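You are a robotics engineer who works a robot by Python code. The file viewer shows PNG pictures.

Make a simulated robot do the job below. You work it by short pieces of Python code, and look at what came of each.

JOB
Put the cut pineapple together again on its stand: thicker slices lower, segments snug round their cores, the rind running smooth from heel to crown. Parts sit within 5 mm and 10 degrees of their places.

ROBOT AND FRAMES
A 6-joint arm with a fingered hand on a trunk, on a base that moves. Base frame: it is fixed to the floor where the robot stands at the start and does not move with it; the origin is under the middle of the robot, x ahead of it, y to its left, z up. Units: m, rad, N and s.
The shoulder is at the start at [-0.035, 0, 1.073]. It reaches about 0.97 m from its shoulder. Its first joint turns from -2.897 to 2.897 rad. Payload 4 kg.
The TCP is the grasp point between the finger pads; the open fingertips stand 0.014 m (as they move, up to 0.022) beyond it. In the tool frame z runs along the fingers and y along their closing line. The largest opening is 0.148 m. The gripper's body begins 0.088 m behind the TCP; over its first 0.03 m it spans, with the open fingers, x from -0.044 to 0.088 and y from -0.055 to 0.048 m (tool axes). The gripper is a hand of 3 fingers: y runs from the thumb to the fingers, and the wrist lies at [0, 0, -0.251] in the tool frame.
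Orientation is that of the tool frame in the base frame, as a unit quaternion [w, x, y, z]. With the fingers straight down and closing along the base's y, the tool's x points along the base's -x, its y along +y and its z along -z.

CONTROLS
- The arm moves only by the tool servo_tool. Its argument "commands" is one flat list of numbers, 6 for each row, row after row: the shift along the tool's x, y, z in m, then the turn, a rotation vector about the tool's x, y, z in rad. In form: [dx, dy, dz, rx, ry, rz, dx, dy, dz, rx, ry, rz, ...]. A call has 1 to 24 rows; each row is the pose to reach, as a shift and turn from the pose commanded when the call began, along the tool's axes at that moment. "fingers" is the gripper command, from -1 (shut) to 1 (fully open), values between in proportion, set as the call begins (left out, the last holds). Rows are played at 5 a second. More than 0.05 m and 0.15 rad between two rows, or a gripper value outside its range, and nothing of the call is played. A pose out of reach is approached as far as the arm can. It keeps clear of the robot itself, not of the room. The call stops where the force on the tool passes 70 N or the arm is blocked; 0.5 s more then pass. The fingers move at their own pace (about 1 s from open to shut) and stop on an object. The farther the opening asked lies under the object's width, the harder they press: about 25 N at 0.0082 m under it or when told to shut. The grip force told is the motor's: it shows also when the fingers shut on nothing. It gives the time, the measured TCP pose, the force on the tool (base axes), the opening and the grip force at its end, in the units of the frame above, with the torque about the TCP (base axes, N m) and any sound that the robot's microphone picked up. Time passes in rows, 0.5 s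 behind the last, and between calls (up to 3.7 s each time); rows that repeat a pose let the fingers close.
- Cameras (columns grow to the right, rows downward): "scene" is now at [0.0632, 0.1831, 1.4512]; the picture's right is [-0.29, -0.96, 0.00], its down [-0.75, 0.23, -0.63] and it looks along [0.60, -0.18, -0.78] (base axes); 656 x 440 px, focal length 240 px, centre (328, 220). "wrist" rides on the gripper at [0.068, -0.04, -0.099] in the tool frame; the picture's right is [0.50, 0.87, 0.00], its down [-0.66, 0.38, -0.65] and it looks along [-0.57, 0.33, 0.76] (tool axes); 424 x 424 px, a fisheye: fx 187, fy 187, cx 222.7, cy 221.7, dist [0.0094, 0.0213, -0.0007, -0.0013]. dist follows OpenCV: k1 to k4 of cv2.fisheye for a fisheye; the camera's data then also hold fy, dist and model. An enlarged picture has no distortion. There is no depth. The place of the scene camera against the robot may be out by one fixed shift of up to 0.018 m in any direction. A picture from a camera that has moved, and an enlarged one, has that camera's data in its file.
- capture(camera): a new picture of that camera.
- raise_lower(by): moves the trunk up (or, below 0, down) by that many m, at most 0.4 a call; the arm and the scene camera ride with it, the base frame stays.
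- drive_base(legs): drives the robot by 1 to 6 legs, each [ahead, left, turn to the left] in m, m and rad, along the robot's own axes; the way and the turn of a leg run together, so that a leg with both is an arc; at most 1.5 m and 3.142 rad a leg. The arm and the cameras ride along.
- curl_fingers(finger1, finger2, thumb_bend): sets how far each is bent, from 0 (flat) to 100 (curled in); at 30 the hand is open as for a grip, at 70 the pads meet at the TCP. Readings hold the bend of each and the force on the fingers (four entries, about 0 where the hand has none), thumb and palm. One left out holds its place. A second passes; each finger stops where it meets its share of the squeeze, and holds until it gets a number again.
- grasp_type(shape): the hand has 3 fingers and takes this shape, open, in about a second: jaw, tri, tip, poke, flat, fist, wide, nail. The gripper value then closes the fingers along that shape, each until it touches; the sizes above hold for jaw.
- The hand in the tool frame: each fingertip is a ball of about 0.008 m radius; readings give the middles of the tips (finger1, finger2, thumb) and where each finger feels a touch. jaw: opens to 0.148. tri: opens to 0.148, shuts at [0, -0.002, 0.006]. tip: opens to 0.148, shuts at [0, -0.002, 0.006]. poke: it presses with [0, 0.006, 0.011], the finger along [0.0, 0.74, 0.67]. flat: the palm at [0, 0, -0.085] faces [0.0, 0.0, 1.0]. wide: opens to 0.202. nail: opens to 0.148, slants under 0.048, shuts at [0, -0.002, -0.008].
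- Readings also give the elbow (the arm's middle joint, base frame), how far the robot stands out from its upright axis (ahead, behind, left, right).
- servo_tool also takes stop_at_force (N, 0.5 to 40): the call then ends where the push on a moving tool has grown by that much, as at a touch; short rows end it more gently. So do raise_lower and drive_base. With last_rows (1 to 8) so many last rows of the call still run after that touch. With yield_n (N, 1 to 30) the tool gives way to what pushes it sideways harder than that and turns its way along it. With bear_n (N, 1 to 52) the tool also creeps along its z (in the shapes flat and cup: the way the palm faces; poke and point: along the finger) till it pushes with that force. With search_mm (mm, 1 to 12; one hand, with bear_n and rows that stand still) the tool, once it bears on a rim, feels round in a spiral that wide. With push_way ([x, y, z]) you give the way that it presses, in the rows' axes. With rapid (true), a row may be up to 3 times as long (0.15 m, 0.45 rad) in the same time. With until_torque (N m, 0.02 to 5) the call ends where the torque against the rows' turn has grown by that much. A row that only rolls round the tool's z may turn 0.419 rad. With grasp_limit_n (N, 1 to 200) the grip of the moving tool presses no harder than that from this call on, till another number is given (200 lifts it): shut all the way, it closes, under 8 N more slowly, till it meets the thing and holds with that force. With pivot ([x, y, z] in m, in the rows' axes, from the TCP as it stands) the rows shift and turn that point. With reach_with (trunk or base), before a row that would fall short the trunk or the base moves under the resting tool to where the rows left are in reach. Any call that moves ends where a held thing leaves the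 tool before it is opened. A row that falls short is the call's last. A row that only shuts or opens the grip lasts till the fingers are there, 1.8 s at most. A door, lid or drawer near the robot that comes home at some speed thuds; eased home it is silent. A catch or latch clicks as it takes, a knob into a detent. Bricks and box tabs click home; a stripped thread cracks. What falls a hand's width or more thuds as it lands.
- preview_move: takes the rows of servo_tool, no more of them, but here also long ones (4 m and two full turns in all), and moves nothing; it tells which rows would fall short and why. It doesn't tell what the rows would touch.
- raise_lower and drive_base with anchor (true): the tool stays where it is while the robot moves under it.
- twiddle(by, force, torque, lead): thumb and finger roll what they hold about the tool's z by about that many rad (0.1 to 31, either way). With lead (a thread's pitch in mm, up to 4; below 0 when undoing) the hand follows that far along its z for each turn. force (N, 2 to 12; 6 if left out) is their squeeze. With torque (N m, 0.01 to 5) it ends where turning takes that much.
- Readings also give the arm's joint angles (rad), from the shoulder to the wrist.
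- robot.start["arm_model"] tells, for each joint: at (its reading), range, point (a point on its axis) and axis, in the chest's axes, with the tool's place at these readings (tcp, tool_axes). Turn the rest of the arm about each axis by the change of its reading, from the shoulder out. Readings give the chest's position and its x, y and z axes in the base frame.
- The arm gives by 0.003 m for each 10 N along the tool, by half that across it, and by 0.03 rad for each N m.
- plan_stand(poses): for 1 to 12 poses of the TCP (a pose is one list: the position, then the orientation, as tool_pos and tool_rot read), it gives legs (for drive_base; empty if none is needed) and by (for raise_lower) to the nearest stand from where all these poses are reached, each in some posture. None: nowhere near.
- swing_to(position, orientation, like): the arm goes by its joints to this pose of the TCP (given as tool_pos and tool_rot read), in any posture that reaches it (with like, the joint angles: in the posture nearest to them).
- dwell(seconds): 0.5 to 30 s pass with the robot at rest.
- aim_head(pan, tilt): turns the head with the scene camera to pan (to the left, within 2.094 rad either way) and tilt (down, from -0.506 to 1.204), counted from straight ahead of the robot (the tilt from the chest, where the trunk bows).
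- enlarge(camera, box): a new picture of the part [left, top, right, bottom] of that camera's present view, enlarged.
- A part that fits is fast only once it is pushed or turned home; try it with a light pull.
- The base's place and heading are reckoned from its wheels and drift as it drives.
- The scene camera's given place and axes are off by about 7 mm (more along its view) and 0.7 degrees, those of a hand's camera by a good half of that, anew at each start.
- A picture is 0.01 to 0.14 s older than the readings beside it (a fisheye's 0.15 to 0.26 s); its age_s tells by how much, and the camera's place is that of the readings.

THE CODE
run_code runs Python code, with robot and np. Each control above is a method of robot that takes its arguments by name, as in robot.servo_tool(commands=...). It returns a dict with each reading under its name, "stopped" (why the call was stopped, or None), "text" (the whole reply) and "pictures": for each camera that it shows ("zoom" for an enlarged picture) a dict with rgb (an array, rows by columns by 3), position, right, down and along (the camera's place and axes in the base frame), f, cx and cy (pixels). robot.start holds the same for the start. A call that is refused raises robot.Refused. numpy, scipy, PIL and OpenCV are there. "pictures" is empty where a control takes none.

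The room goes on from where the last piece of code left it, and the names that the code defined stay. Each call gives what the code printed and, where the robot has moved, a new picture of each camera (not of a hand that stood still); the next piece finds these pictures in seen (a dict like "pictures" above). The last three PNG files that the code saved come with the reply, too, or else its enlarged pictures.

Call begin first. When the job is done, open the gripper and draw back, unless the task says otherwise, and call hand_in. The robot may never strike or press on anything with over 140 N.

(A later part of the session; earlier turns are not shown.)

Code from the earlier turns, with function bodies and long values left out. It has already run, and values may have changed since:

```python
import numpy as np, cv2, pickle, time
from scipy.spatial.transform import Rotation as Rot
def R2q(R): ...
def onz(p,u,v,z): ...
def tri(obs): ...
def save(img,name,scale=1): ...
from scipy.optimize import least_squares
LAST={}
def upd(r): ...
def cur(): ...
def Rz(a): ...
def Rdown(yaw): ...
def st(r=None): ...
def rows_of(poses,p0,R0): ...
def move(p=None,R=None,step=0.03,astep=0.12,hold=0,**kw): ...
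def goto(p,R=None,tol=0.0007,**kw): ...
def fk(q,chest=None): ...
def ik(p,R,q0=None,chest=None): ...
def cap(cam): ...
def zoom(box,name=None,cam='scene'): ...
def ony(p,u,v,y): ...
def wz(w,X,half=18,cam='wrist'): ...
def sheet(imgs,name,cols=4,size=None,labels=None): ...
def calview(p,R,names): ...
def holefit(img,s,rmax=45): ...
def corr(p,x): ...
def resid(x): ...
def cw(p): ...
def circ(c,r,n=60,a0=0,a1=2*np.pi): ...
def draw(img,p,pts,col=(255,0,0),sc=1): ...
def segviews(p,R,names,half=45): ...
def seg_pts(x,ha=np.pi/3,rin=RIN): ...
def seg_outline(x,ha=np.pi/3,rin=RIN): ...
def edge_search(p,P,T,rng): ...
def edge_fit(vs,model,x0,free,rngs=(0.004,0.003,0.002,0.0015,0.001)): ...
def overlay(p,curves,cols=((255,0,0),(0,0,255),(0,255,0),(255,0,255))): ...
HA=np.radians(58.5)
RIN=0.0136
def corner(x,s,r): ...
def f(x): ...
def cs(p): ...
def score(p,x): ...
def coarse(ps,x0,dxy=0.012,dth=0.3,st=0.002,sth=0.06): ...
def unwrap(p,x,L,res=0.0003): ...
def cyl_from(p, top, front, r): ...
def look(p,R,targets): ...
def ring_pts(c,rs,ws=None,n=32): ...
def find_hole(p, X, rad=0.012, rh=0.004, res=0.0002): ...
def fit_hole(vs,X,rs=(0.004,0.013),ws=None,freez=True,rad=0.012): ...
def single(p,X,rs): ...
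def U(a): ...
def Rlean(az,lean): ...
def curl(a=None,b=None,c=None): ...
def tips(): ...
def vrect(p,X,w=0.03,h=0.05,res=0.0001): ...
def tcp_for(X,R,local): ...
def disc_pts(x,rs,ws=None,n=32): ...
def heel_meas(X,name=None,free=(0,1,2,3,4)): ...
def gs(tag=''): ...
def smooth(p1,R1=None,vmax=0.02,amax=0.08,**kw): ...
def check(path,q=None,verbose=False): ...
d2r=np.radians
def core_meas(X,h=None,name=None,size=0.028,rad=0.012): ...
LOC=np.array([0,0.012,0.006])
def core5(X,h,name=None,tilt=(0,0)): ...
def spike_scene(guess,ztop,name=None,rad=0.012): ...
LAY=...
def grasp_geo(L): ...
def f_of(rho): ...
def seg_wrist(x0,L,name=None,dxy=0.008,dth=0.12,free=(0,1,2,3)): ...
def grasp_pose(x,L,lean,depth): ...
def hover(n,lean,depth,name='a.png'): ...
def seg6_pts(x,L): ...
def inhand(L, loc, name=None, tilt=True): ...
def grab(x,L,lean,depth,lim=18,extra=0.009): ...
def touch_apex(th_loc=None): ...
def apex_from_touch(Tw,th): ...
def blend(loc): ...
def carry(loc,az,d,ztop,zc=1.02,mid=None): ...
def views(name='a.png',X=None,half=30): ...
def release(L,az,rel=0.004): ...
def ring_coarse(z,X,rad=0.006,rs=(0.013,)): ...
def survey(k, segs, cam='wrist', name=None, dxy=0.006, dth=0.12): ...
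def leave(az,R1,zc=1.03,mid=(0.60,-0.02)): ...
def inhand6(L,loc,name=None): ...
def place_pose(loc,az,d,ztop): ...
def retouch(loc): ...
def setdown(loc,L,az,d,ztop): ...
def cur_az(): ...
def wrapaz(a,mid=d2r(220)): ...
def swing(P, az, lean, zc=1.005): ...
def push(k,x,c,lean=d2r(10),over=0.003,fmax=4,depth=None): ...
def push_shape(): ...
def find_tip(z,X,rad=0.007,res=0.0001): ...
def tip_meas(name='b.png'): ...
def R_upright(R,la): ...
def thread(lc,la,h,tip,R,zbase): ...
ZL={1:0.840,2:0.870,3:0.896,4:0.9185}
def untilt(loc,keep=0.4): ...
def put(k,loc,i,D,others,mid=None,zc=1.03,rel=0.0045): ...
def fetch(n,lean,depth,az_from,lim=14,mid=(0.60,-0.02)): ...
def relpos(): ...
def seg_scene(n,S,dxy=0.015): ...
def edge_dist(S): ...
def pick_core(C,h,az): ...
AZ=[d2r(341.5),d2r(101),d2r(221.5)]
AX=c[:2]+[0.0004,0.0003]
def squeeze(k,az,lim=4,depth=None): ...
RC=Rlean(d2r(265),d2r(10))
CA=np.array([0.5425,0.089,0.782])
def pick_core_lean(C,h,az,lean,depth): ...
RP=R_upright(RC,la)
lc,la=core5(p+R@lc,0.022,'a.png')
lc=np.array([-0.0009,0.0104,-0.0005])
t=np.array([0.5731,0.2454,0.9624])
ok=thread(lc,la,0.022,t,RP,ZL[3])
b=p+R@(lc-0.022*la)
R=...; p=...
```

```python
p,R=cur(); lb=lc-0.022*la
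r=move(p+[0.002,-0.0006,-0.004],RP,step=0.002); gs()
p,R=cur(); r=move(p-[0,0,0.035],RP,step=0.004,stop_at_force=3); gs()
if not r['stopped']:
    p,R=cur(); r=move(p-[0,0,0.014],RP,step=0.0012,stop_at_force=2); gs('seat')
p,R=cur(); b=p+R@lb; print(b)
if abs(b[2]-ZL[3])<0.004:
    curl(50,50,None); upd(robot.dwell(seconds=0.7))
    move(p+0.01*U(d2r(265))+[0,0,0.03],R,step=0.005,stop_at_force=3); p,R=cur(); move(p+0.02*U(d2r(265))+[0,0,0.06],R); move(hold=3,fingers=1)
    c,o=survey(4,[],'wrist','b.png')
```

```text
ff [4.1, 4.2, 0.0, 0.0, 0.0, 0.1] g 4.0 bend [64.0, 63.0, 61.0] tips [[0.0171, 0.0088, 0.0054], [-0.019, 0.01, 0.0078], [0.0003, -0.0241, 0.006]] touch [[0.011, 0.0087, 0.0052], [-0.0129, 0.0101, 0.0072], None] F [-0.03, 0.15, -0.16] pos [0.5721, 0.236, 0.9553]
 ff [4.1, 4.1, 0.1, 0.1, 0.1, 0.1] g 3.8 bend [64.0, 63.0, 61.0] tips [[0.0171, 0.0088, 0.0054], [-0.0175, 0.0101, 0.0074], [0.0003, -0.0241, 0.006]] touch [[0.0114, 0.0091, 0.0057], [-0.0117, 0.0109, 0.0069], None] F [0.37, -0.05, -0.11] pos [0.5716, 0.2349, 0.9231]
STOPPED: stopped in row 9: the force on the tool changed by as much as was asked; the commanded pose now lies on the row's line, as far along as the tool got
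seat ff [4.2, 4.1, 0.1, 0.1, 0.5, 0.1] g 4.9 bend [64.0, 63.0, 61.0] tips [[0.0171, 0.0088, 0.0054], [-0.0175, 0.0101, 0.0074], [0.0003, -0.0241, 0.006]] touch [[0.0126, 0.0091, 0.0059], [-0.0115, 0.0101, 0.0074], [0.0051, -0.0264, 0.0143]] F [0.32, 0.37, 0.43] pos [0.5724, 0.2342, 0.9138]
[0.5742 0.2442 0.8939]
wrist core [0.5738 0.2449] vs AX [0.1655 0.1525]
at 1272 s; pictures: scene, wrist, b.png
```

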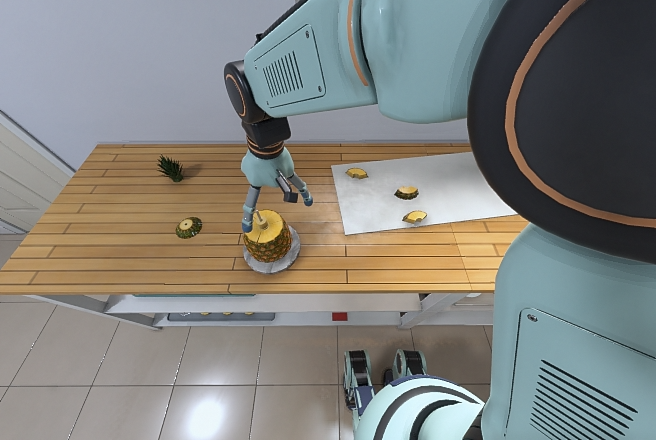

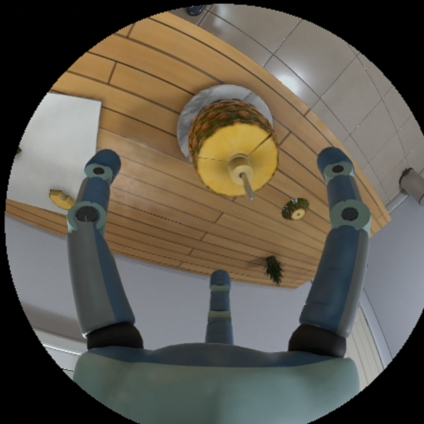

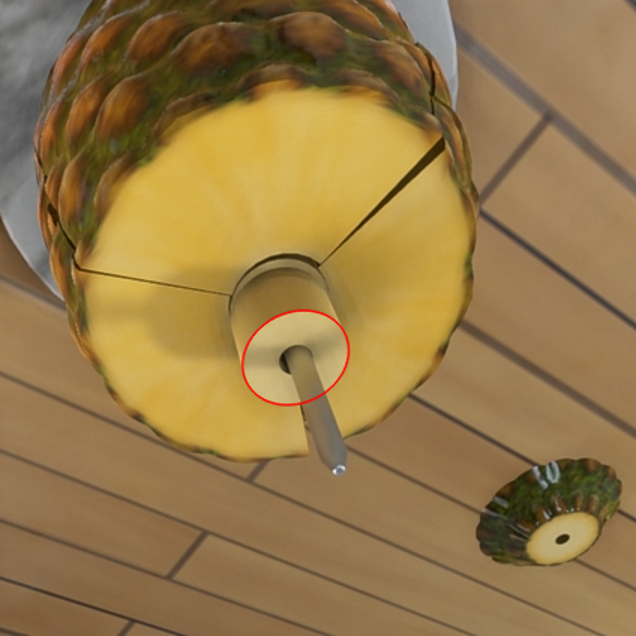

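```python
LAY[4].update(h=0.022,Rm=0.0455); ZL[4]=0.918; AX=np.array([0.5735,0.245])
p,R=cur(); smooth(np.r_[p[:2],1.03],R,0.04)
smooth([0.72,0.0,1.0],Rlean(d2r(325),d2r(-6)),0.04,0.12)
L=LAY[4]
xs=hover('f1',d2r(-5),0.009); st()
loc=grab(xs,L,d2r(-5),0.009,lim=9)
if loc:
    loc=untilt(inhand6(L,loc,'c.png')); robot.dwell(seconds=4); gs(); loc2=inhand6(L,loc)
```

```text
to [ 0.8298 -0.0672  0.884 ] err 0.0000 J6 1.12..1.24 elbow 0.65..1.21 J5 -0.07 J7 -2.70..-2.38
to [ 0.8298 -0.0672  0.784 ] err 0.0000 J6 1.09..1.20 elbow 0.67..0.68 J5 -0.07 J7 -2.70..-2.69
seg [ 0.8072 -0.0591 -0.3896  0.787 ] deg -22.3 0.042 58
stop: None pos [0.8305, -0.0684, 0.8346] q [0.026, -0.552, 0.833, -0.037] F [0.2, 0.4, 0.7] T [-0.01, 0.02, 0.0] w 0.1476 g 0.1 ff [0.0, 0.1, 0.2, 0.0, 0.0, 0.0] J [-0.157, 1.045, 0.0, 0.703, -0.066, 1.14, -2.698] base [0.1438, -0.0779, -0.133]
closed ff [5.7, 6.4, 0.0, 0.0, 7.4, 0.1] g 9.1 bend [60.0, 59.0, 59.0] tips [[0.0238, 0.014, 0.0055], [-0.0249, 0.0141, 0.0044], [-0.0007, -0.0285, 0.0065]] touch [[0.0214, 0.0094, 0.0061], [-0.022, 0.009, 0.0051], [-0.0008, -0.0231, 0.0069]] F [-0.08, 0.18, 0.04] pos [0.8279, -0.0679, 0.7843]
lifted ff [5.5, 7.3, 0.1, 0.0, 8.4, 0.1] g 8.9 bend [60.0, 59.0, 59.0] tips [[0.0227, 0.0126, 0.0051], [-0.0249, 0.0141, 0.0044], [-0.0007, -0.0285, 0.0065]] touch [[0.021, 0.0083, 0.006], [-0.0218, 0.0085, 0.0064], [-0.0009, -0.0238, 0.0076]] F [0.15, 0.12, -0.35] pos [0.8268, -0.0692, 0.8132]
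vision [-0.0023  0.0207 -0.0061] touch [-0.0018  0.0212 -0.0045] dth -0.5 tilt roll 0.6 pitch -2.2 0.089 58
 ff [5.7, 6.8, 0.0, 0.0, 9.1, 0.1] g 8.9 bend [60.0, 59.0, 59.0] tips [[0.0245, 0.0135, 0.0054], [-0.0248, 0.0132, 0.0063], [-0.0007, -0.0285, 0.0065]] touch [[0.0212, 0.0081, 0.0064], [-0.022, 0.0091, 0.0065], [-0.0009, -0.0233, 0.0075]] F [0.37, -0.05, -0.64] pos [0.8268, -0.0692, 0.8132]
vision [-0.0029  0.021  -0.005 ] touch [-0.0015  0.0207 -0.0044] dth -0.5 tilt roll 0.6 pitch -2.8 0.08 59
at 1299 s; pictures: scene, wrist, a.png, c.png
```

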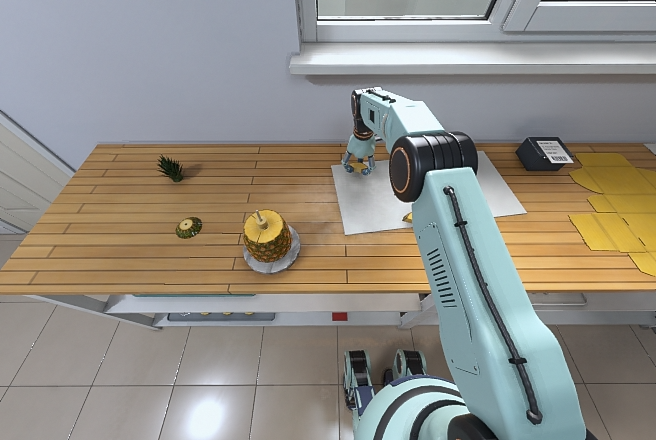

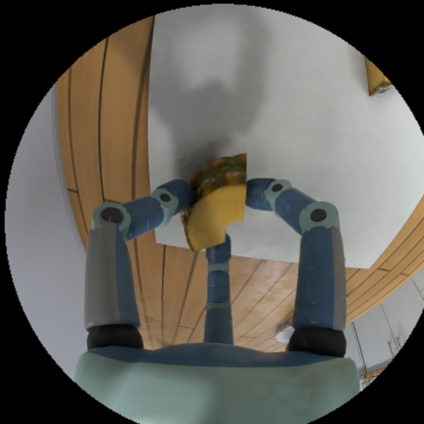

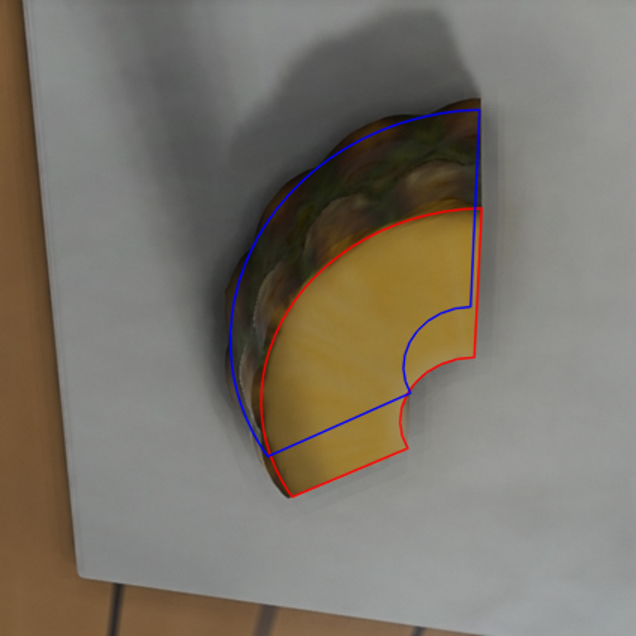

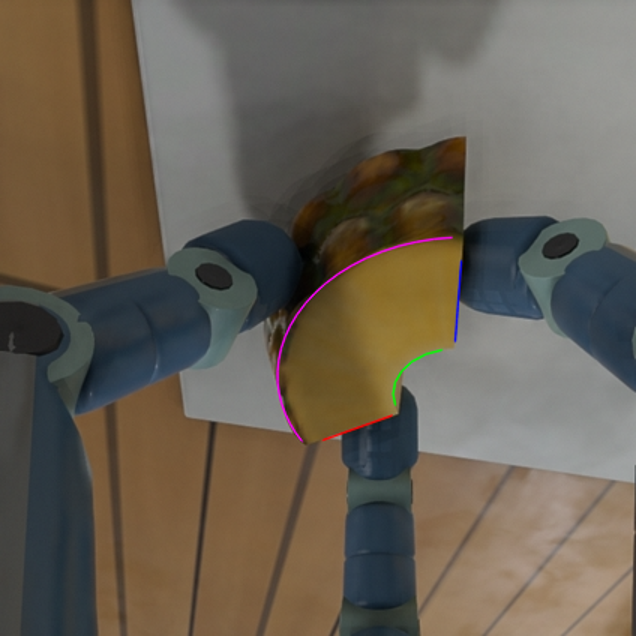

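```python
res=put(4,untilt(loc2),0,(0.0155,0.0015),[],mid=[0.70,0.10,0.98],zc=0.98)
```

```text
to [ 0.7893 -0.0692  0.9   ] err 0.0000 J6 1.09..1.10 elbow 0.81..1.00 J5 -0.07 J7 -2.71..-2.71
to [0.7  0.1  0.98] err 0.0000 J6 1.07..1.11 elbow 1.07..1.27 J5 -0.14 J7 -2.67..-2.42
to [0.6253 0.2281 0.98  ] err 0.0000 J6 1.09..1.10 elbow 1.30..1.35 J5 -0.19 J7 -2.37..-2.18
to [0.6253 0.2281 0.965 ] err 0.0000 J6 1.06..1.06 elbow 1.37..1.37 J5 -0.19 J7 -2.18..-2.18
to [0.6082 0.2338 0.915 ] err 0.0000 J6 0.93..1.00 elbow 1.42..1.47 J5 -0.21 J7 -2.15..-2.13
above ff [5.1, 6.4, 0.0, 0.1, 9.0, 0.1] g 9.0 bend [60.0, 59.0, 59.0] tips [[0.0226, 0.012, 0.006], [-0.0254, 0.0133, 0.0048], [-0.0007, -0.0285, 0.0065]] touch [[0.0206, 0.0068, 0.007], [-0.0223, 0.0081, 0.006], [-0.0014, -0.0227, 0.007]] F [0.08, 0.33, -0.57] pos [0.607, 0.2316, 0.9197]
retouch shift mm [0.8168 0.6079]
pre ff [5.1, 6.8, 0.1, 0.0, 9.2, 0.0] g 9.3 bend [60.0, 60.0, 59.0] tips [[0.0241, 0.0123, 0.0049], [-0.0239, 0.0131, 0.0047], [-0.0007, -0.0285, 0.0065]] touch [[0.0212, 0.0071, 0.0058], [-0.0229, 0.0081, 0.0061], [-0.0011, -0.023, 0.0073]] F [-0.22, -0.23, -0.33] pos [0.6071, 0.2337, 0.9168]
STOPPED: stopped in row 4: the force on the tool changed by as much as was asked; the commanded pose now lies on the row's line, as far along as the tool got
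down ff [4.9, 6.8, 0.0, 0.0, 9.4, 0.0] g 9.4 bend [60.0, 60.0, 59.0] tips [[0.0241, 0.0123, 0.0049], [-0.0239, 0.0131, 0.0047], [-0.0007, -0.0285, 0.0065]] touch [[0.0205, 0.0077, 0.0066], [-0.0219, 0.0084, 0.0054], [-0.0008, -0.0223, 0.0068]] F [0.28, -0.16, 0.51] pos [0.6071, 0.2345, 0.915]
apex z -0.00012732476051602326 radial/lateral 0.014767254106688664 0.0026853031605986615
released ff [0.1, 0.1, 0.1, 0.1, 0.0, 0.0] g 0.1 bend [56.0, 56.0, 56.0] tips [[0.0288, 0.0172, 0.0059], [-0.0284, 0.0172, 0.005], [-0.0002, -0.034, 0.0068]] touch None F [-0.3, -0.01, -0.62] pos [0.6071, 0.2345, 0.9149]
wrist core [0.5752 0.2467] vs AX [1.6703 1.7496]
  az 341.2  radial 13.4 lateral 0.0  (e 0.06 n 59)
at 1324 s; pictures: scene, wrist, b.png
```

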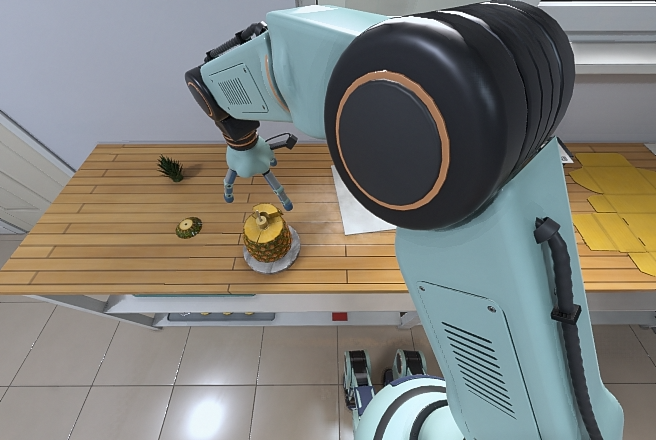

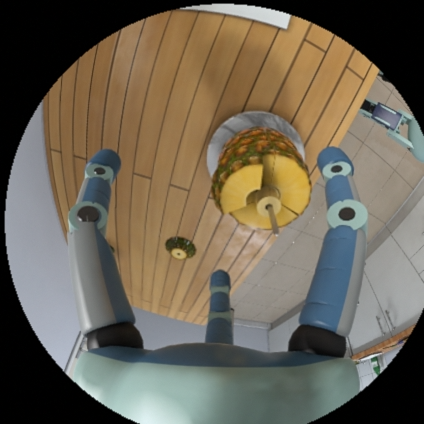

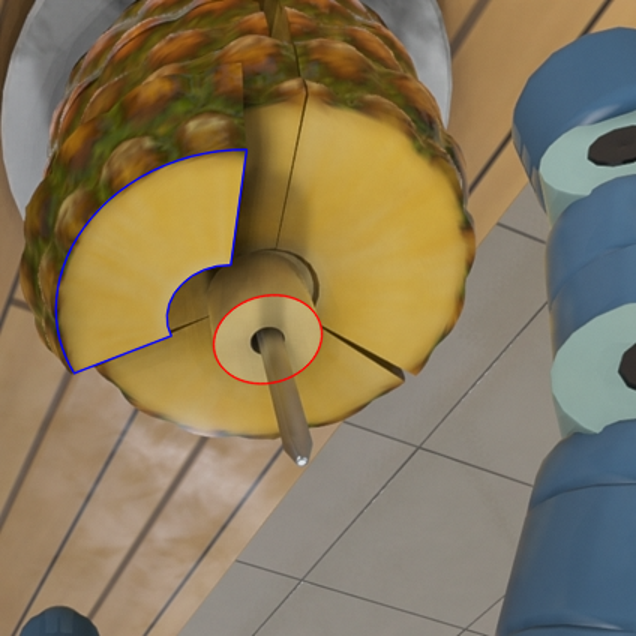

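```python
p,R=cur(); smooth(np.r_[p[:2],1.03],R,0.04)
for pp,a in [([0.6,0.08,1.03],250),([0.6,-0.05,1.0],160),([0.6,-0.15,0.96],70)]:
    smooth(pp,Rlean(d2r(a),0),0.045,0.14)
loc=fetch('n2',d2r(-4),0.009,None,lim=9); st()
res=put(4,loc,1,(0.017,0.001),[(AZ[0],0.0135)],mid=[0.52,0.08,1.01],zc=1.01)
```

```text
to [ 0.6133 -0.2189  0.884 ] err 0.0000 J6 0.70..0.89 elbow 1.76..1.77 J5 0.08 J7 1.87..2.69
to [ 0.6133 -0.2189  0.784 ] err 0.0000 J6 0.50..0.65 elbow 1.78..1.78 J5 0.11 J7 2.66..2.69
seg [ 0.5911 -0.2193  0.0941  0.787 ] deg 5.4 0.049 59
moved by [0.1306 1.7738]
closed ff [6.7, 5.9, 0.1, 0.0, 8.4, 0.0] g 9.0 bend [60.0, 59.0, 59.0] tips [[0.0244, 0.0147, 0.0049], [-0.0236, 0.0145, 0.0049], [0.0, -0.0279, 0.0062]] touch [[0.0208, 0.0092, 0.005], [-0.0222, 0.0091, 0.0047], [-0.0005, -0.0218, 0.008]] F [-0.15, -0.03, 0.42] pos [0.6134, -0.2175, 0.7835]
lifted ff [6.1, 5.6, 0.0, 0.0, 7.9, 0.1] g 9.0 bend [59.0, 60.0, 59.0] tips [[0.0247, 0.0135, 0.0049], [-0.0236, 0.0145, 0.0049], [0.0, -0.0279, 0.0062]] touch [[0.0224, 0.009, 0.0057], [-0.0207, 0.0089, 0.0058], [0.0001, -0.0228, 0.0071]] F [-0.16, -0.38, -0.05] pos [0.612, -0.2162, 0.8139]
vision [-0.0003  0.0222 -0.0058] touch [-0.0005  0.0219 -0.0051] dth -0.6 tilt roll 2.3 pitch -0.5 0.04 59
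stop: None pos [0.612, -0.2162, 0.8139] q [-0.026, 0.739, -0.673, 0.024] F [0.7, 0.5, -0.3] T [0.0, -0.02, -0.03] w 0.0422 g 9.2 ff [6.3, 5.9, 0.0, 0.0, 8.8, 0.0] J [0.157, 0.562, 0.0, 1.798, 0.103, 0.55, 2.674] base [0.1438, -0.0779, -0.133]
to [ 0.5852 -0.2089  0.9   ] err 0.0000 J6 0.58..0.68 elbow 1.82..1.88 J5 0.08 J7 2.68..2.69
to [0.52 0.08 1.01] err 0.0000 J6 0.69..0.90 elbow 1.91..2.01 J5 -0.06 J7 2.53..2.66
to [0.5619 0.301  1.01  ] err 0.0000 J6 0.92..1.14 elbow 1.35..1.90 J5 -0.08 J7 2.10..2.49
to [0.5619 0.301  0.9644] err 0.0000 J6 1.04..1.09 elbow 1.39..1.41 J5 -0.08 J7 2.10..2.10
to [0.5653 0.2833 0.9144] err 0.0000 J6 0.91..0.97 elbow 1.46..1.50 J5 -0.08 J7 2.07..2.09
above ff [6.4, 5.1, 0.1, 0.1, 9.3, 0.0] g 9.1 bend [59.0, 59.0, 59.0] tips [[0.0251, 0.0135, 0.0048], [-0.026, 0.0132, 0.0055], [-0.0002, -0.0279, 0.0046]] touch [[0.0216, 0.0094, 0.0054], [-0.0228, 0.0083, 0.006], [0.0003, -0.0233, 0.0064]] F [0.03, -0.1, -0.23] pos [0.5652, 0.2835, 0.92]
retouch shift mm [0.5264 0.8882]
pre ff [6.2, 5.0, 0.0, 0.1, 8.8, 0.0] g 9.2 bend [59.0, 59.0, 59.0] tips [[0.0251, 0.0135, 0.0048], [-0.0247, 0.0139, 0.0043], [-0.0002, -0.0279, 0.0046]] touch [[0.0232, 0.0092, 0.0057], [-0.0223, 0.0093, 0.0059], [0.0003, -0.0229, 0.0073]] F [-0.3, -0.17, -0.44] pos [0.5635, 0.2833, 0.9184]
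STOPPED: stopped in row 7: the force on the tool changed by as much as was asked; the commanded pose now lies on the row's line, as far along as the tool got
down ff [6.1, 5.3, 0.0, 0.1, 8.0, 0.1] g 8.5 bend [60.0, 61.0, 60.0] tips [[0.0233, 0.0128, 0.0047], [-0.0216, 0.0134, 0.0041], [-0.0001, -0.0254, 0.0053]] touch [[0.0209, 0.0087, 0.0072], [-0.021, 0.009, 0.0082], [-0.0003, -0.0221, 0.0058]] F [-0.01, 0.05, 0.61] pos [0.565, 0.2857, 0.9145]
apex z -4.932814261549012e-05 radial/lateral 0.020178558723885524 0.00025153780553650504
released ff [0.1, 0.0, 0.1, 0.2, 0.1, 0.1] g 0.1 bend [57.0, 57.0, 57.0] tips [[0.027, 0.0163, 0.0058], [-0.0272, 0.0162, 0.0047], [-0.0001, -0.0319, 0.0061]] touch None F [0.07, -0.06, 0.12] pos [0.565, 0.2857, 0.9143]
wrist core [0.5745 0.245 ] vs AX [ 1.0273 -0.0169]
  az 338.0  radial 14.2 lateral 2.2  (e 0.05 n 59)
  az 102.4  radial 15.7 lateral 2.0  (e 0.10 n 58)
at 1382 s; pictures: scene, wrist, a.png, c.png, b.png
```

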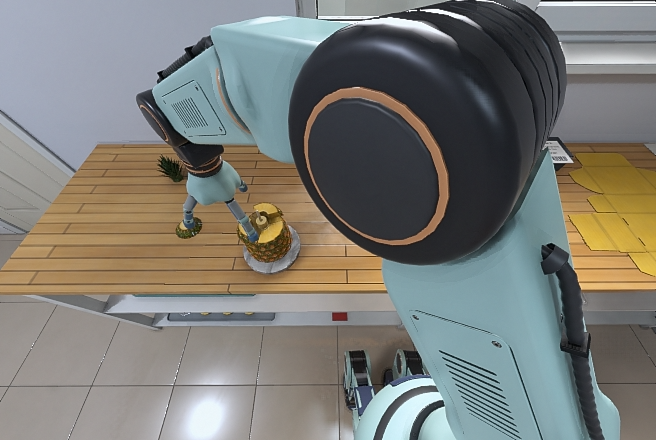

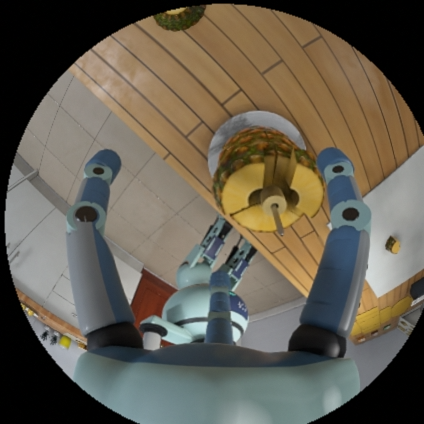

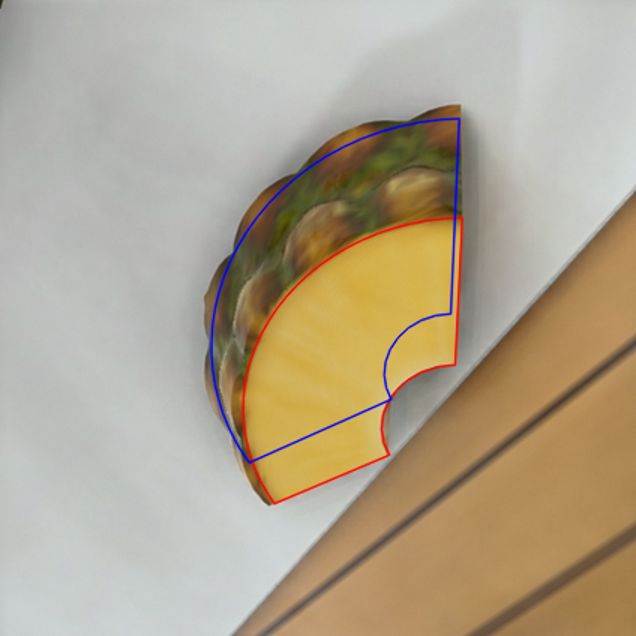

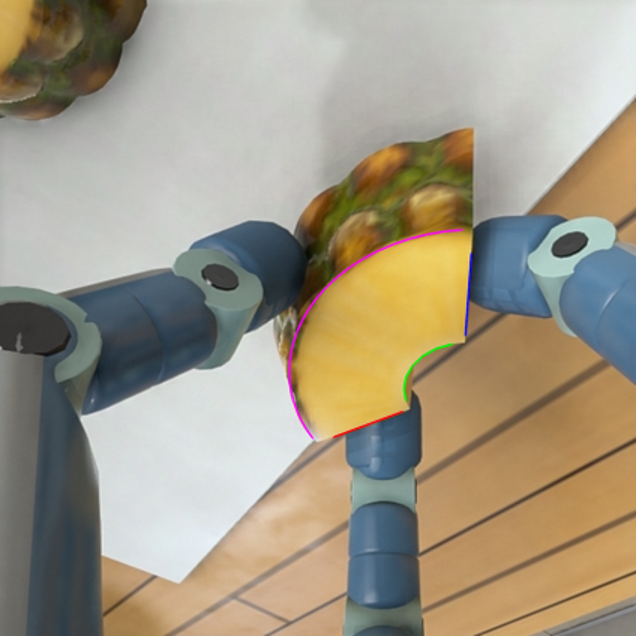

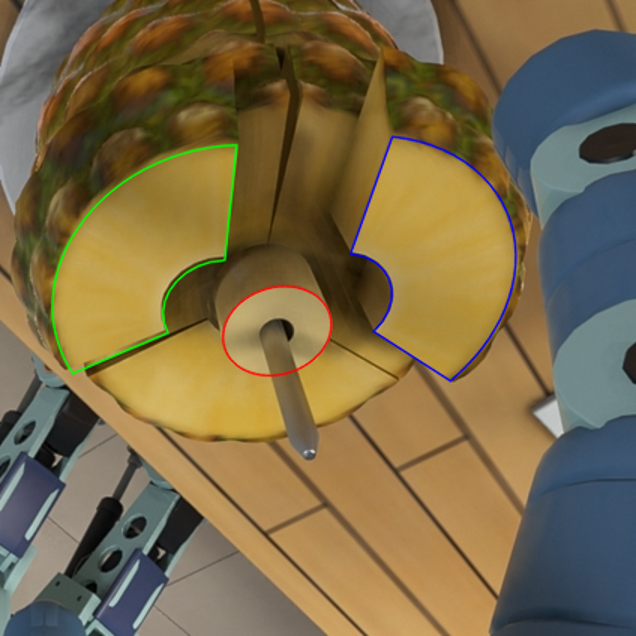

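```python
AX=np.array([0.574,0.2453])
loc=fetch('m2',d2r(-2),0.009,AZ[1],lim=9,mid=(0.6,0.0))
AZ[2]=d2r(220)
res=put(4,loc,2,(0.0165,0.001),[(d2r(338),0.014),(d2r(102.4),0.016)],mid=[0.57,0.03,0.99],zc=0.99,rel=0.004)
```

```text
to [ 0.7239 -0.2238  0.884 ] err 0.0000 J6 1.06..1.11 elbow 1.14..1.63 J5 0.01 J7 -0.15..0.67
to [ 0.7239 -0.2238  0.784 ] err 0.0000 J6 0.95..1.07 elbow 1.15..1.16 J5 0.02 J7 -0.15..-0.15
seg [ 0.7453 -0.2258  3.0481  0.787 ] deg 174.6 0.042 59
moved by [-1.1166  0.182 ]
closed ff [5.8, 6.8, 0.1, 0.1, 7.9, 0.1] g 9.5 bend [60.0, 60.0, 58.0] tips [[0.0245, 0.014, 0.0048], [-0.0236, 0.0143, 0.0056], [-0.0005, -0.0287, 0.0059]] touch [[0.0214, 0.0084, 0.0056], [-0.0191, 0.0088, 0.0066], [0.0004, -0.0252, 0.0071]] F [0.2, -0.12, 0.46] pos [0.7229, -0.2207, 0.7843]
lifted ff [5.8, 6.8, 0.1, 0.0, 8.8, 0.1] g 8.6 bend [60.0, 60.0, 58.0] tips [[0.0245, 0.014, 0.0048], [-0.0221, 0.0137, 0.0045], [-0.0005, -0.0287, 0.0059]] touch [[0.0212, 0.0079, 0.0057], [-0.02, 0.0073, 0.0048], [0.0003, -0.0241, 0.0081]] F [-0.21, -0.24, -0.4] pos [0.7232, -0.2211, 0.8135]
vision [-0.0017  0.0189 -0.0038] touch [-0.0008  0.0201 -0.0034] dth -0.9 tilt roll -1.1 pitch -1.9 0.063 59
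to [ 0.6909 -0.2135  0.9   ] err 0.0000 J6 1.00..1.04 elbow 1.21..1.32 J5 0.02 J7 -0.16..-0.16
to [0.57 0.03 0.99] err 0.0000 J6 0.97..1.02 elbow 1.40..1.79 J5 -0.08 J7 -0.16..-0.07
to [0.5325 0.2097 0.99  ] err 0.0000 J6 1.00..1.06 elbow 1.65..1.78 J5 -0.14 J7 -0.06..-0.02
to [0.5325 0.2097 0.9651] err 0.0000 J6 1.00..1.00 elbow 1.68..1.68 J5 -0.14 J7 -0.01..-0.01
to [0.5463 0.2213 0.9151] err 0.0000 J6 0.91..0.95 elbow 1.65..1.67 J5 -0.15 J7 -0.01..-0.01
STOPPED: stopped in row 6: the held thing left the tool; the commanded pose is now the measured one
carry stopped
at 1405 s; pictures: scene, wrist, c.png, a.png
```

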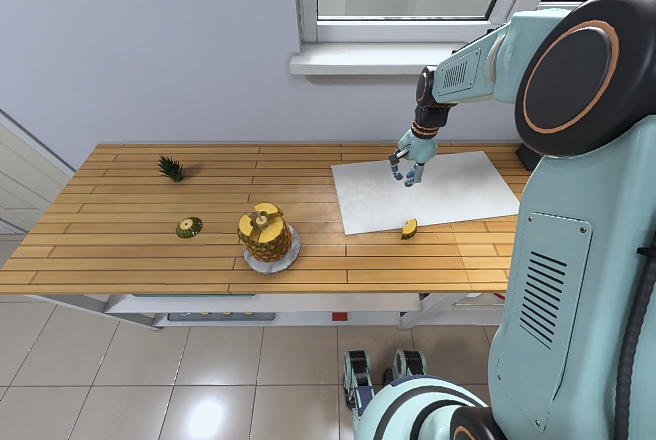

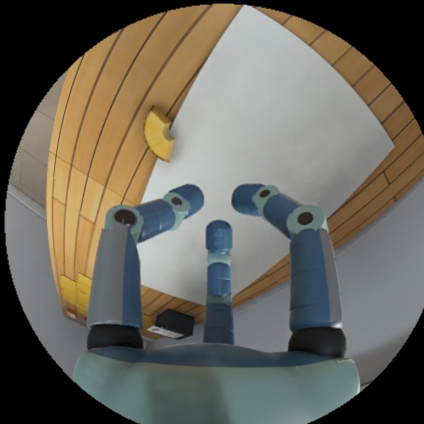

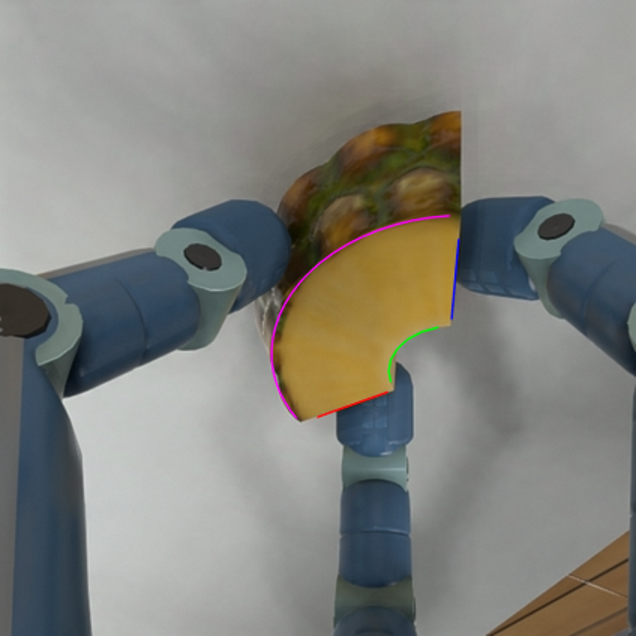

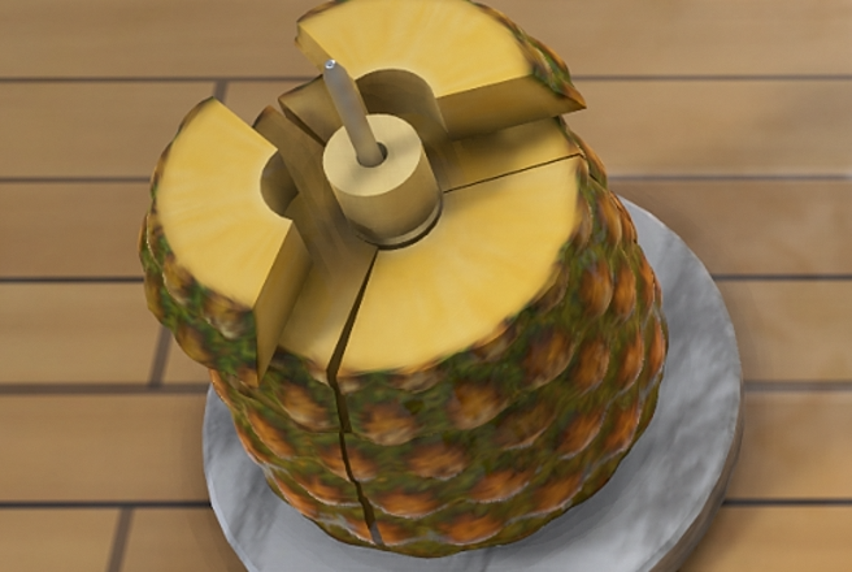

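```python
print(LAST['text'][-400:])
S=cs(cap('scene')); X=onz(S,409,229,0.775); print(X)
zs=cs(wz(S,X,19,'scene')); save(zs['rgb'],'a.png',1.3)
move(hold=3,fingers=1)
FV=[]
look(X+[0.0,0.0,0.085],Rlean(d2r(180),0),[(X,0.06,FV)])
look(X+[0.0,0.0,0.085],Rlean(d2r(60),0),[(X,0.06,FV)])
sheet([v['rgb'] for v in FV],'b.png',2,640)
```

```text
down, up): [-0.223, 0.093]
robot x, y, heading: [0.1439, -0.0781, -0.133]
stands out: [0.583, 0.302, 0.334, 0.26]
chest position: [0.0795, -0.0702, 1.0757]
chest axes: [[0.9763, -0.1337, -0.1702], [0.1357, 0.9907, 0.0006], [0.1685, -0.0237, 0.9854]]
head pan, tilt: [-0.002, 0.998]
heard: thud
stops so far: 2
stopped in row 6: the held thing left the tool; the commanded pose is now the measured one
[ 0.5753 -0.1829  0.775 ]
at 1416 s; pictures: scene, wrist, a.png, b.png
```

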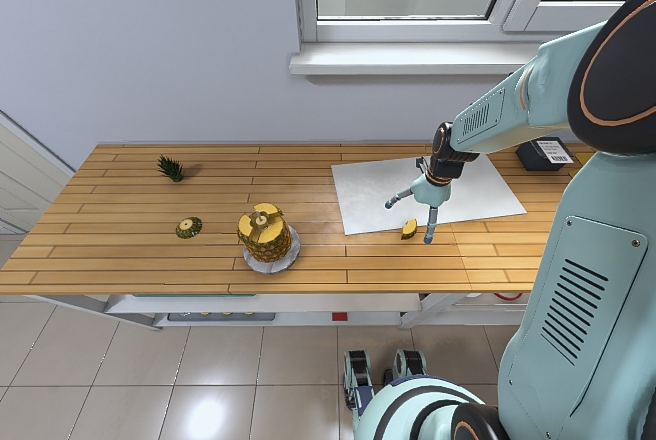

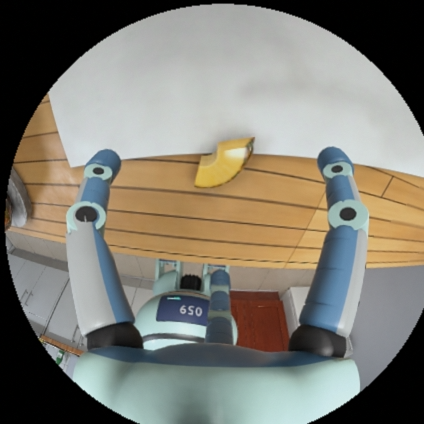

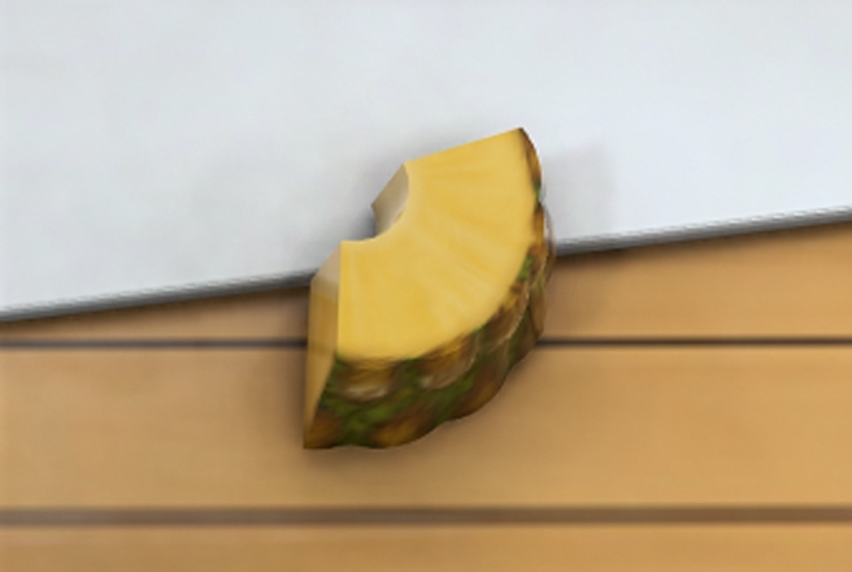

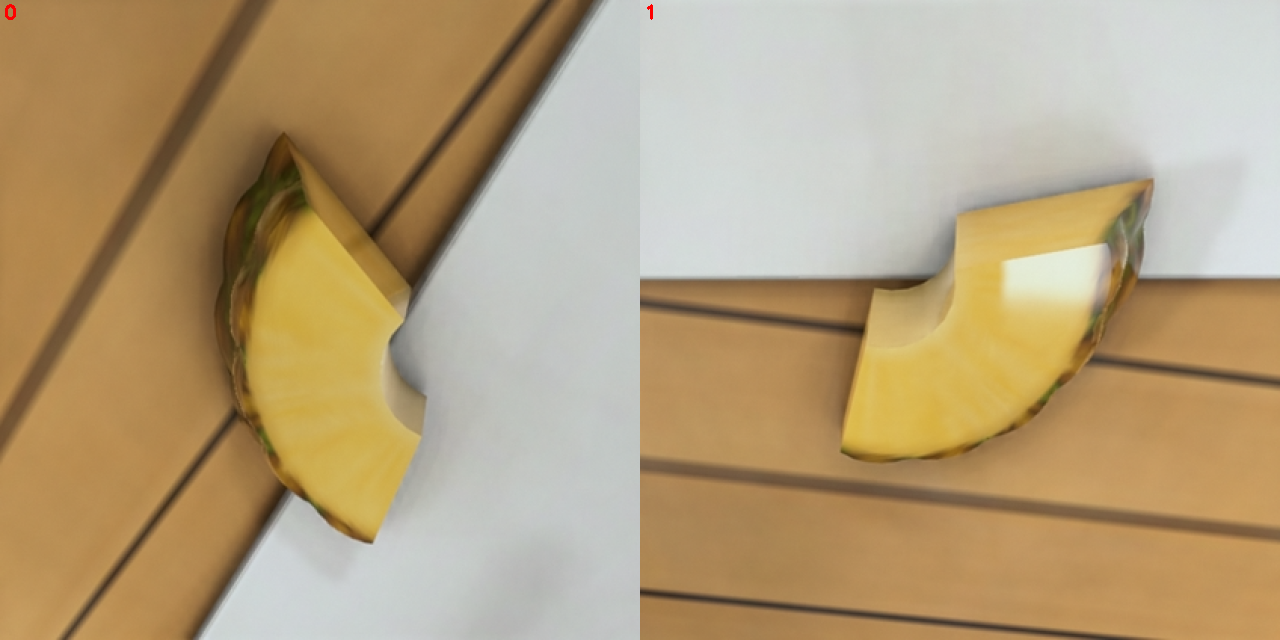

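```python
L=LAY[4]
c0=[(372,542),(421,436),(404,320),(309,206)]; c1=[(1107-640,244),(955-640,270),(868-640,346),(843-640,452)]
Xc=np.array([tri([(FV[0],*(np.array(a)*424/640)),(FV[1],*(np.array(b)*424/640))])[0] for a,b in zip(c0,c1)]); print(Xc)
ch=Xc[0]-Xc[3]; th=np.arctan2(ch[1],ch[0])-np.pi/2; a=(Xc[1]+Xc[2])/2-0.007*U(th)
def fcorn(x):
    R=Rot.from_rotvec([x[4],x[5],0]).as_matrix()@Rz(x[2]); P=np.array([L['Rt']*U(HA),RIN*U(HA),RIN*U(-HA),L['Rt']*U(-HA)])@R.T+[x[0],x[1],x[3]]
    return ((P-Xc)*1000).ravel()
s=least_squares(fcorn,[a[0],a[1],th,a[2],0,0]); print(s.x,np.abs(s.fun).max())
x6,e,n=edge_fit(FV+[zs],lambda x:seg6_pts(x,L),s.x,[0,1,2,3,4,5],(0.002,0.0015,0.001)); print(x6,np.degrees(x6[[2,4,5]]),e,n)
sheet([overlay(v,[seg6_pts(x6,L)[0][k] for k in (slice(0,14),slice(14,28),slice(28,35),slice(35,59))]) for v in FV],'a.png',2)
Rs=Rot.from_rotvec([x6[4],x6[5],0]).as_matrix()@Rz(x6[2]); A=x6[[0,1,3]]
c_,rho=grasp_geo(L)
for ln,dp in ((-8,0.008),(-8,0.009),(-10,0.008)):
    R=Rs@Rlean(0,d2r(ln)); P=A+Rs@np.array([c_,0,-dp])-R@np.array([0,0,0.006])
    for rr in (rho,rho+0.008):
        print(ln,dp,(P+np.array([[0.866*rr,rr/2,0.006],[-0.866*rr,rr/2,0.006],[0,-rr,0.006]])@R.T).round(4).tolist())
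print('board edge',onz(FV[1],100*424/640,277*424/640,0.7645),onz(FV[1],600*424/640,277*424/640,0.7645))
```

```text
[[ 0.6023 -0.2089  0.7897]
 [ 0.5975 -0.1819  0.7891]
 [ 0.5821 -0.1645  0.7862]
 [ 0.557  -0.1567  0.7827]]
[ 0.5952 -0.1687 -2.4189  0.7884 -0.0093 -0.147 ] 0.3742174429676448
[ 0.5955 -0.1677 -2.4249  0.7883  0.0002 -0.1296] [-138.9371    0.009    -7.4283] 0.1344834521445834 175
-8 0.008 [[0.5739, -0.1532, 0.7753], [0.6079, -0.1926, 0.7797], [0.5566, -0.2023, 0.7793]]
-8 0.008 [[0.5724, -0.1454, 0.7745], [0.6155, -0.1952, 0.7801], [0.5506, -0.2075, 0.7797]]
-8 0.009 [[0.574, -0.1532, 0.7743], [0.608, -0.1926, 0.7787], [0.5568, -0.2023, 0.7784]]
-8 0.009 [[0.5726, -0.1454, 0.7735], [0.6156, -0.1952, 0.7791], [0.5507, -0.2075, 0.7787]]
-10 0.008 [[0.5739, -0.1533, 0.7747], [0.6079, -0.1927, 0.7792], [0.5566, -0.2022, 0.7804]]
-10 0.008 [[0.5724, -0.1455, 0.7738], [0.6155, -0.1953, 0.7794], [0.5505, -0.2074, 0.781]]
board edge [ 0.5878 -0.1363  0.7645] [ 0.5877 -0.2405  0.7645]
at 1416 s; pictures: a.png
```

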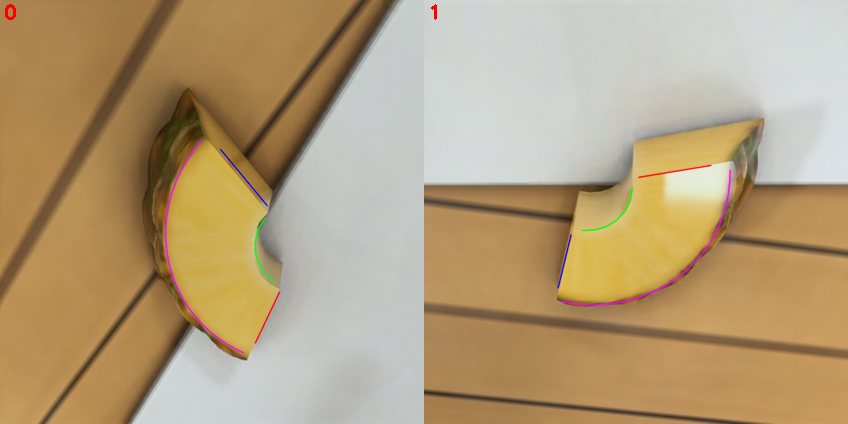

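```python
R=Rs@Rlean(0,d2r(-10)); P=A+Rs@np.array([c_,0,-0.0093])-R@np.array([0,0,0.006])
smooth(P+[0,0,0.08],Rlean(d2r(140),0),0.03,0.14); smooth(P+[0,0,0.05],R,0.03,0.12); goto(P+[0,0,0.045],R,tol=0.001)
robot.dwell(seconds=0.5); w=cw(cap('wrist')); z=cw(wz(w,A+0.025*U(x6[2]),58))
x7,e,n=edge_fit([z],lambda x:seg6_pts(x,L),x6,[0,1,2],(0.003,0.002,0.001)); print(x7-x6,e)
A=x7[[0,1,3]]; Rs=Rot.from_rotvec([x7[4],x7[5],0]).as_matrix()@Rz(x7[2])
R=Rs@Rlean(0,d2r(-10)); P=A+Rs@np.array([c_,0,-0.0093])-R@np.array([0,0,0.006])
move(P+[0,0,0.03],R,hold=3,fingers=f_of(rho+0.008),grasp_limit_n=8)
r=move(P+[0,0,0.003],R,step=0.005,stop_at_force=3)
if not r['stopped']:
    goto(P,R,step=0.003,tol=0.0008); gs('open')
    move(hold=8,fingers=-1); gs('closed')
    p,R1=cur(); loc=(R1.T@(A-p),R1.T@Rs)
    smooth(p+[0,0,0.015],R1,0.006); gs('lifted')
    p,R1=cur(); Rlev=Rz(x7[2])@loc[1].T; smooth(p+[0,0,0.003],Rlev,0.01,0.04); gs('level')
    loc2=inhand6(L,loc,'c.png'); robot.dwell(seconds=5); gs(); loc2=inhand6(L,loc,'a.png')
```

```text
[-0.0001  0.0001  0.0048  0.      0.      0.    ] 0.08874974294365012
open ff [0.1, 0.0, 0.0, 0.0, 0.0, 0.1] g 0.0 bend [54.0, 54.0, 53.0] tips [[0.0326, 0.0187, 0.005], [-0.0328, 0.0191, 0.0061], [0.0001, -0.0373, 0.0055]] touch None F [0.04, 0.0, -0.34] pos [0.5801, -0.1828, 0.7829]
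closed ff [5.0, 4.9, 0.0, 0.0, 7.3, 0.0] g 8.1 bend [60.0, 61.0, 58.0] tips [[0.0232, 0.0125, 0.0048], [-0.0225, 0.0111, 0.0049], [0.0, -0.03, 0.0056]] touch [[0.0211, 0.008, 0.0063], [-0.0191, 0.0078, 0.0062], [0.0008, -0.0241, 0.0069]] F [-0.06, 0.07, 0.26] pos [0.5802, -0.1828, 0.783]
lifted ff [5.1, 4.9, 0.0, 0.0, 7.2, 0.0] g 8.1 bend [60.0, 61.0, 58.0] tips [[0.0232, 0.0125, 0.0048], [-0.0225, 0.0111, 0.0049], [0.0, -0.03, 0.0056]] touch [[0.0208, 0.0078, 0.006], [-0.0191, 0.0078, 0.0061], [0.0006, -0.0244, 0.0068]] F [-0.08, 0.0, -0.75] pos [0.5787, -0.1816, 0.7987]
level ff [5.1, 5.4, 0.1, 0.1, 8.0, 0.0] g 7.8 bend [60.0, 61.0, 58.0] tips [[0.0232, 0.0125, 0.0048], [-0.0234, 0.012, 0.0048], [0.0012, -0.0285, 0.0056]] touch [[0.0215, 0.0074, 0.0054], [-0.0204, 0.0074, 0.0055], [0.0009, -0.0244, 0.0064]] F [0.09, -0.02, -0.49] pos [0.5799, -0.1801, 0.8013]
vision [-0.0032  0.0175 -0.0047] touch [ 0.0003  0.0181 -0.0065] dth -1.5 tilt roll 4.2 pitch 0.7 0.074 59
 ff [4.8, 4.7, 0.1, 0.1, 7.9, 0.0] g 8.1 bend [60.0, 61.0, 58.0] tips [[0.0232, 0.0125, 0.0048], [-0.0236, 0.0118, 0.0054], [-0.0003, -0.0294, 0.0047]] touch [[0.0213, 0.0077, 0.0064], [-0.0203, 0.0072, 0.0066], [0.0011, -0.0242, 0.0054]] F [0.16, -0.14, -0.44] pos [0.5799, -0.1801, 0.8013]
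vision [-0.0032  0.0175 -0.0047] touch [ 0.0002  0.018  -0.0065] dth -1.5 tilt roll 4.2 pitch 0.5 0.065 59
at 1448 s; pictures: scene, wrist, c.png, a.png
```

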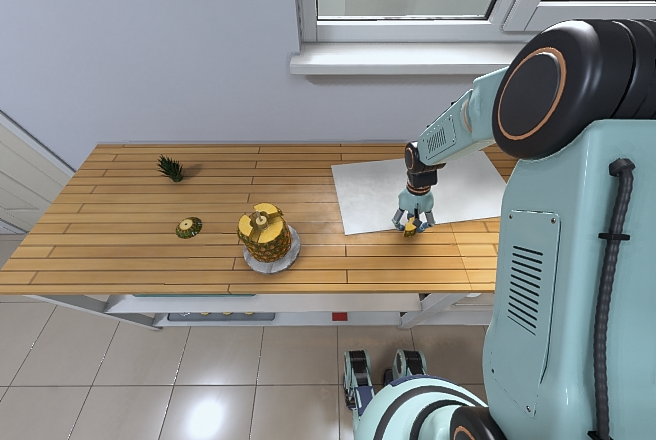

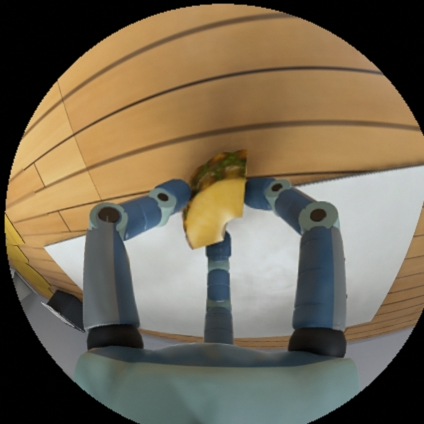

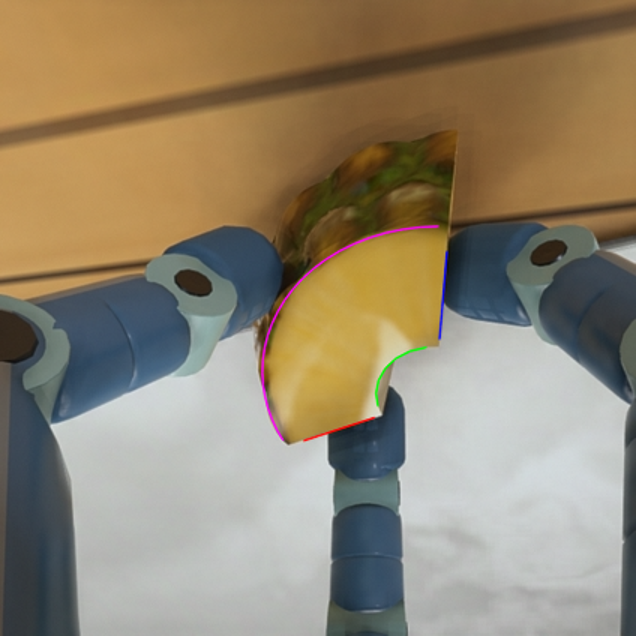

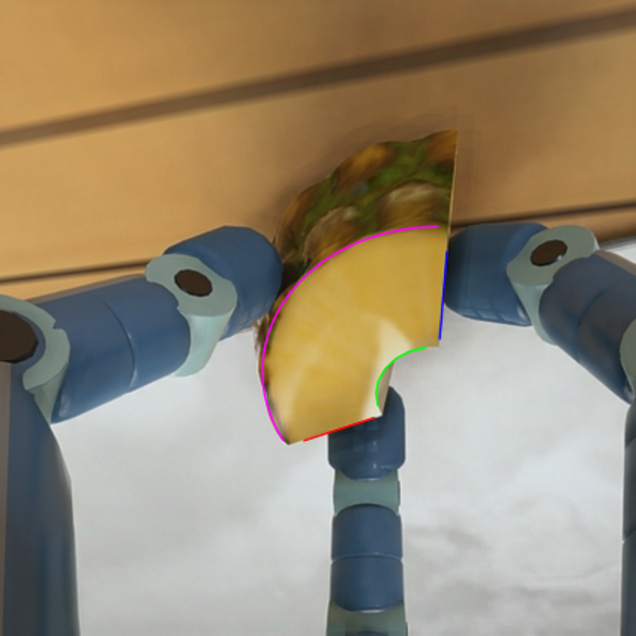

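```python
p,R=cur(); r=smooth([0.60,0.08,0.805],R,0.02); gs(); loc3=inhand6(L,loc,'c.png')
```

```text
ff [4.4, 4.9, 0.0, 0.0, 7.6, 0.0] g 7.8 bend [60.0, 61.0, 58.0] tips [[0.0232, 0.0125, 0.0048], [-0.0236, 0.0118, 0.0054], [-0.0003, -0.0294, 0.0047]] touch [[0.0212, 0.0085, 0.0055], [-0.0199, 0.0063, 0.0069], [0.0009, -0.0235, 0.0061]] F [-0.33, -0.45, -0.47] pos [0.5975, 0.0785, 0.8044]
big tilt! [-0.1831 -9.2635]
vision [-0.0044  0.0199 -0.0052] touch [ 0.0001  0.0182 -0.0066] dth -1.2 tilt roll 6.1 pitch 7.0 0.033 59
at 1455 s; pictures: scene, wrist, c.png
```

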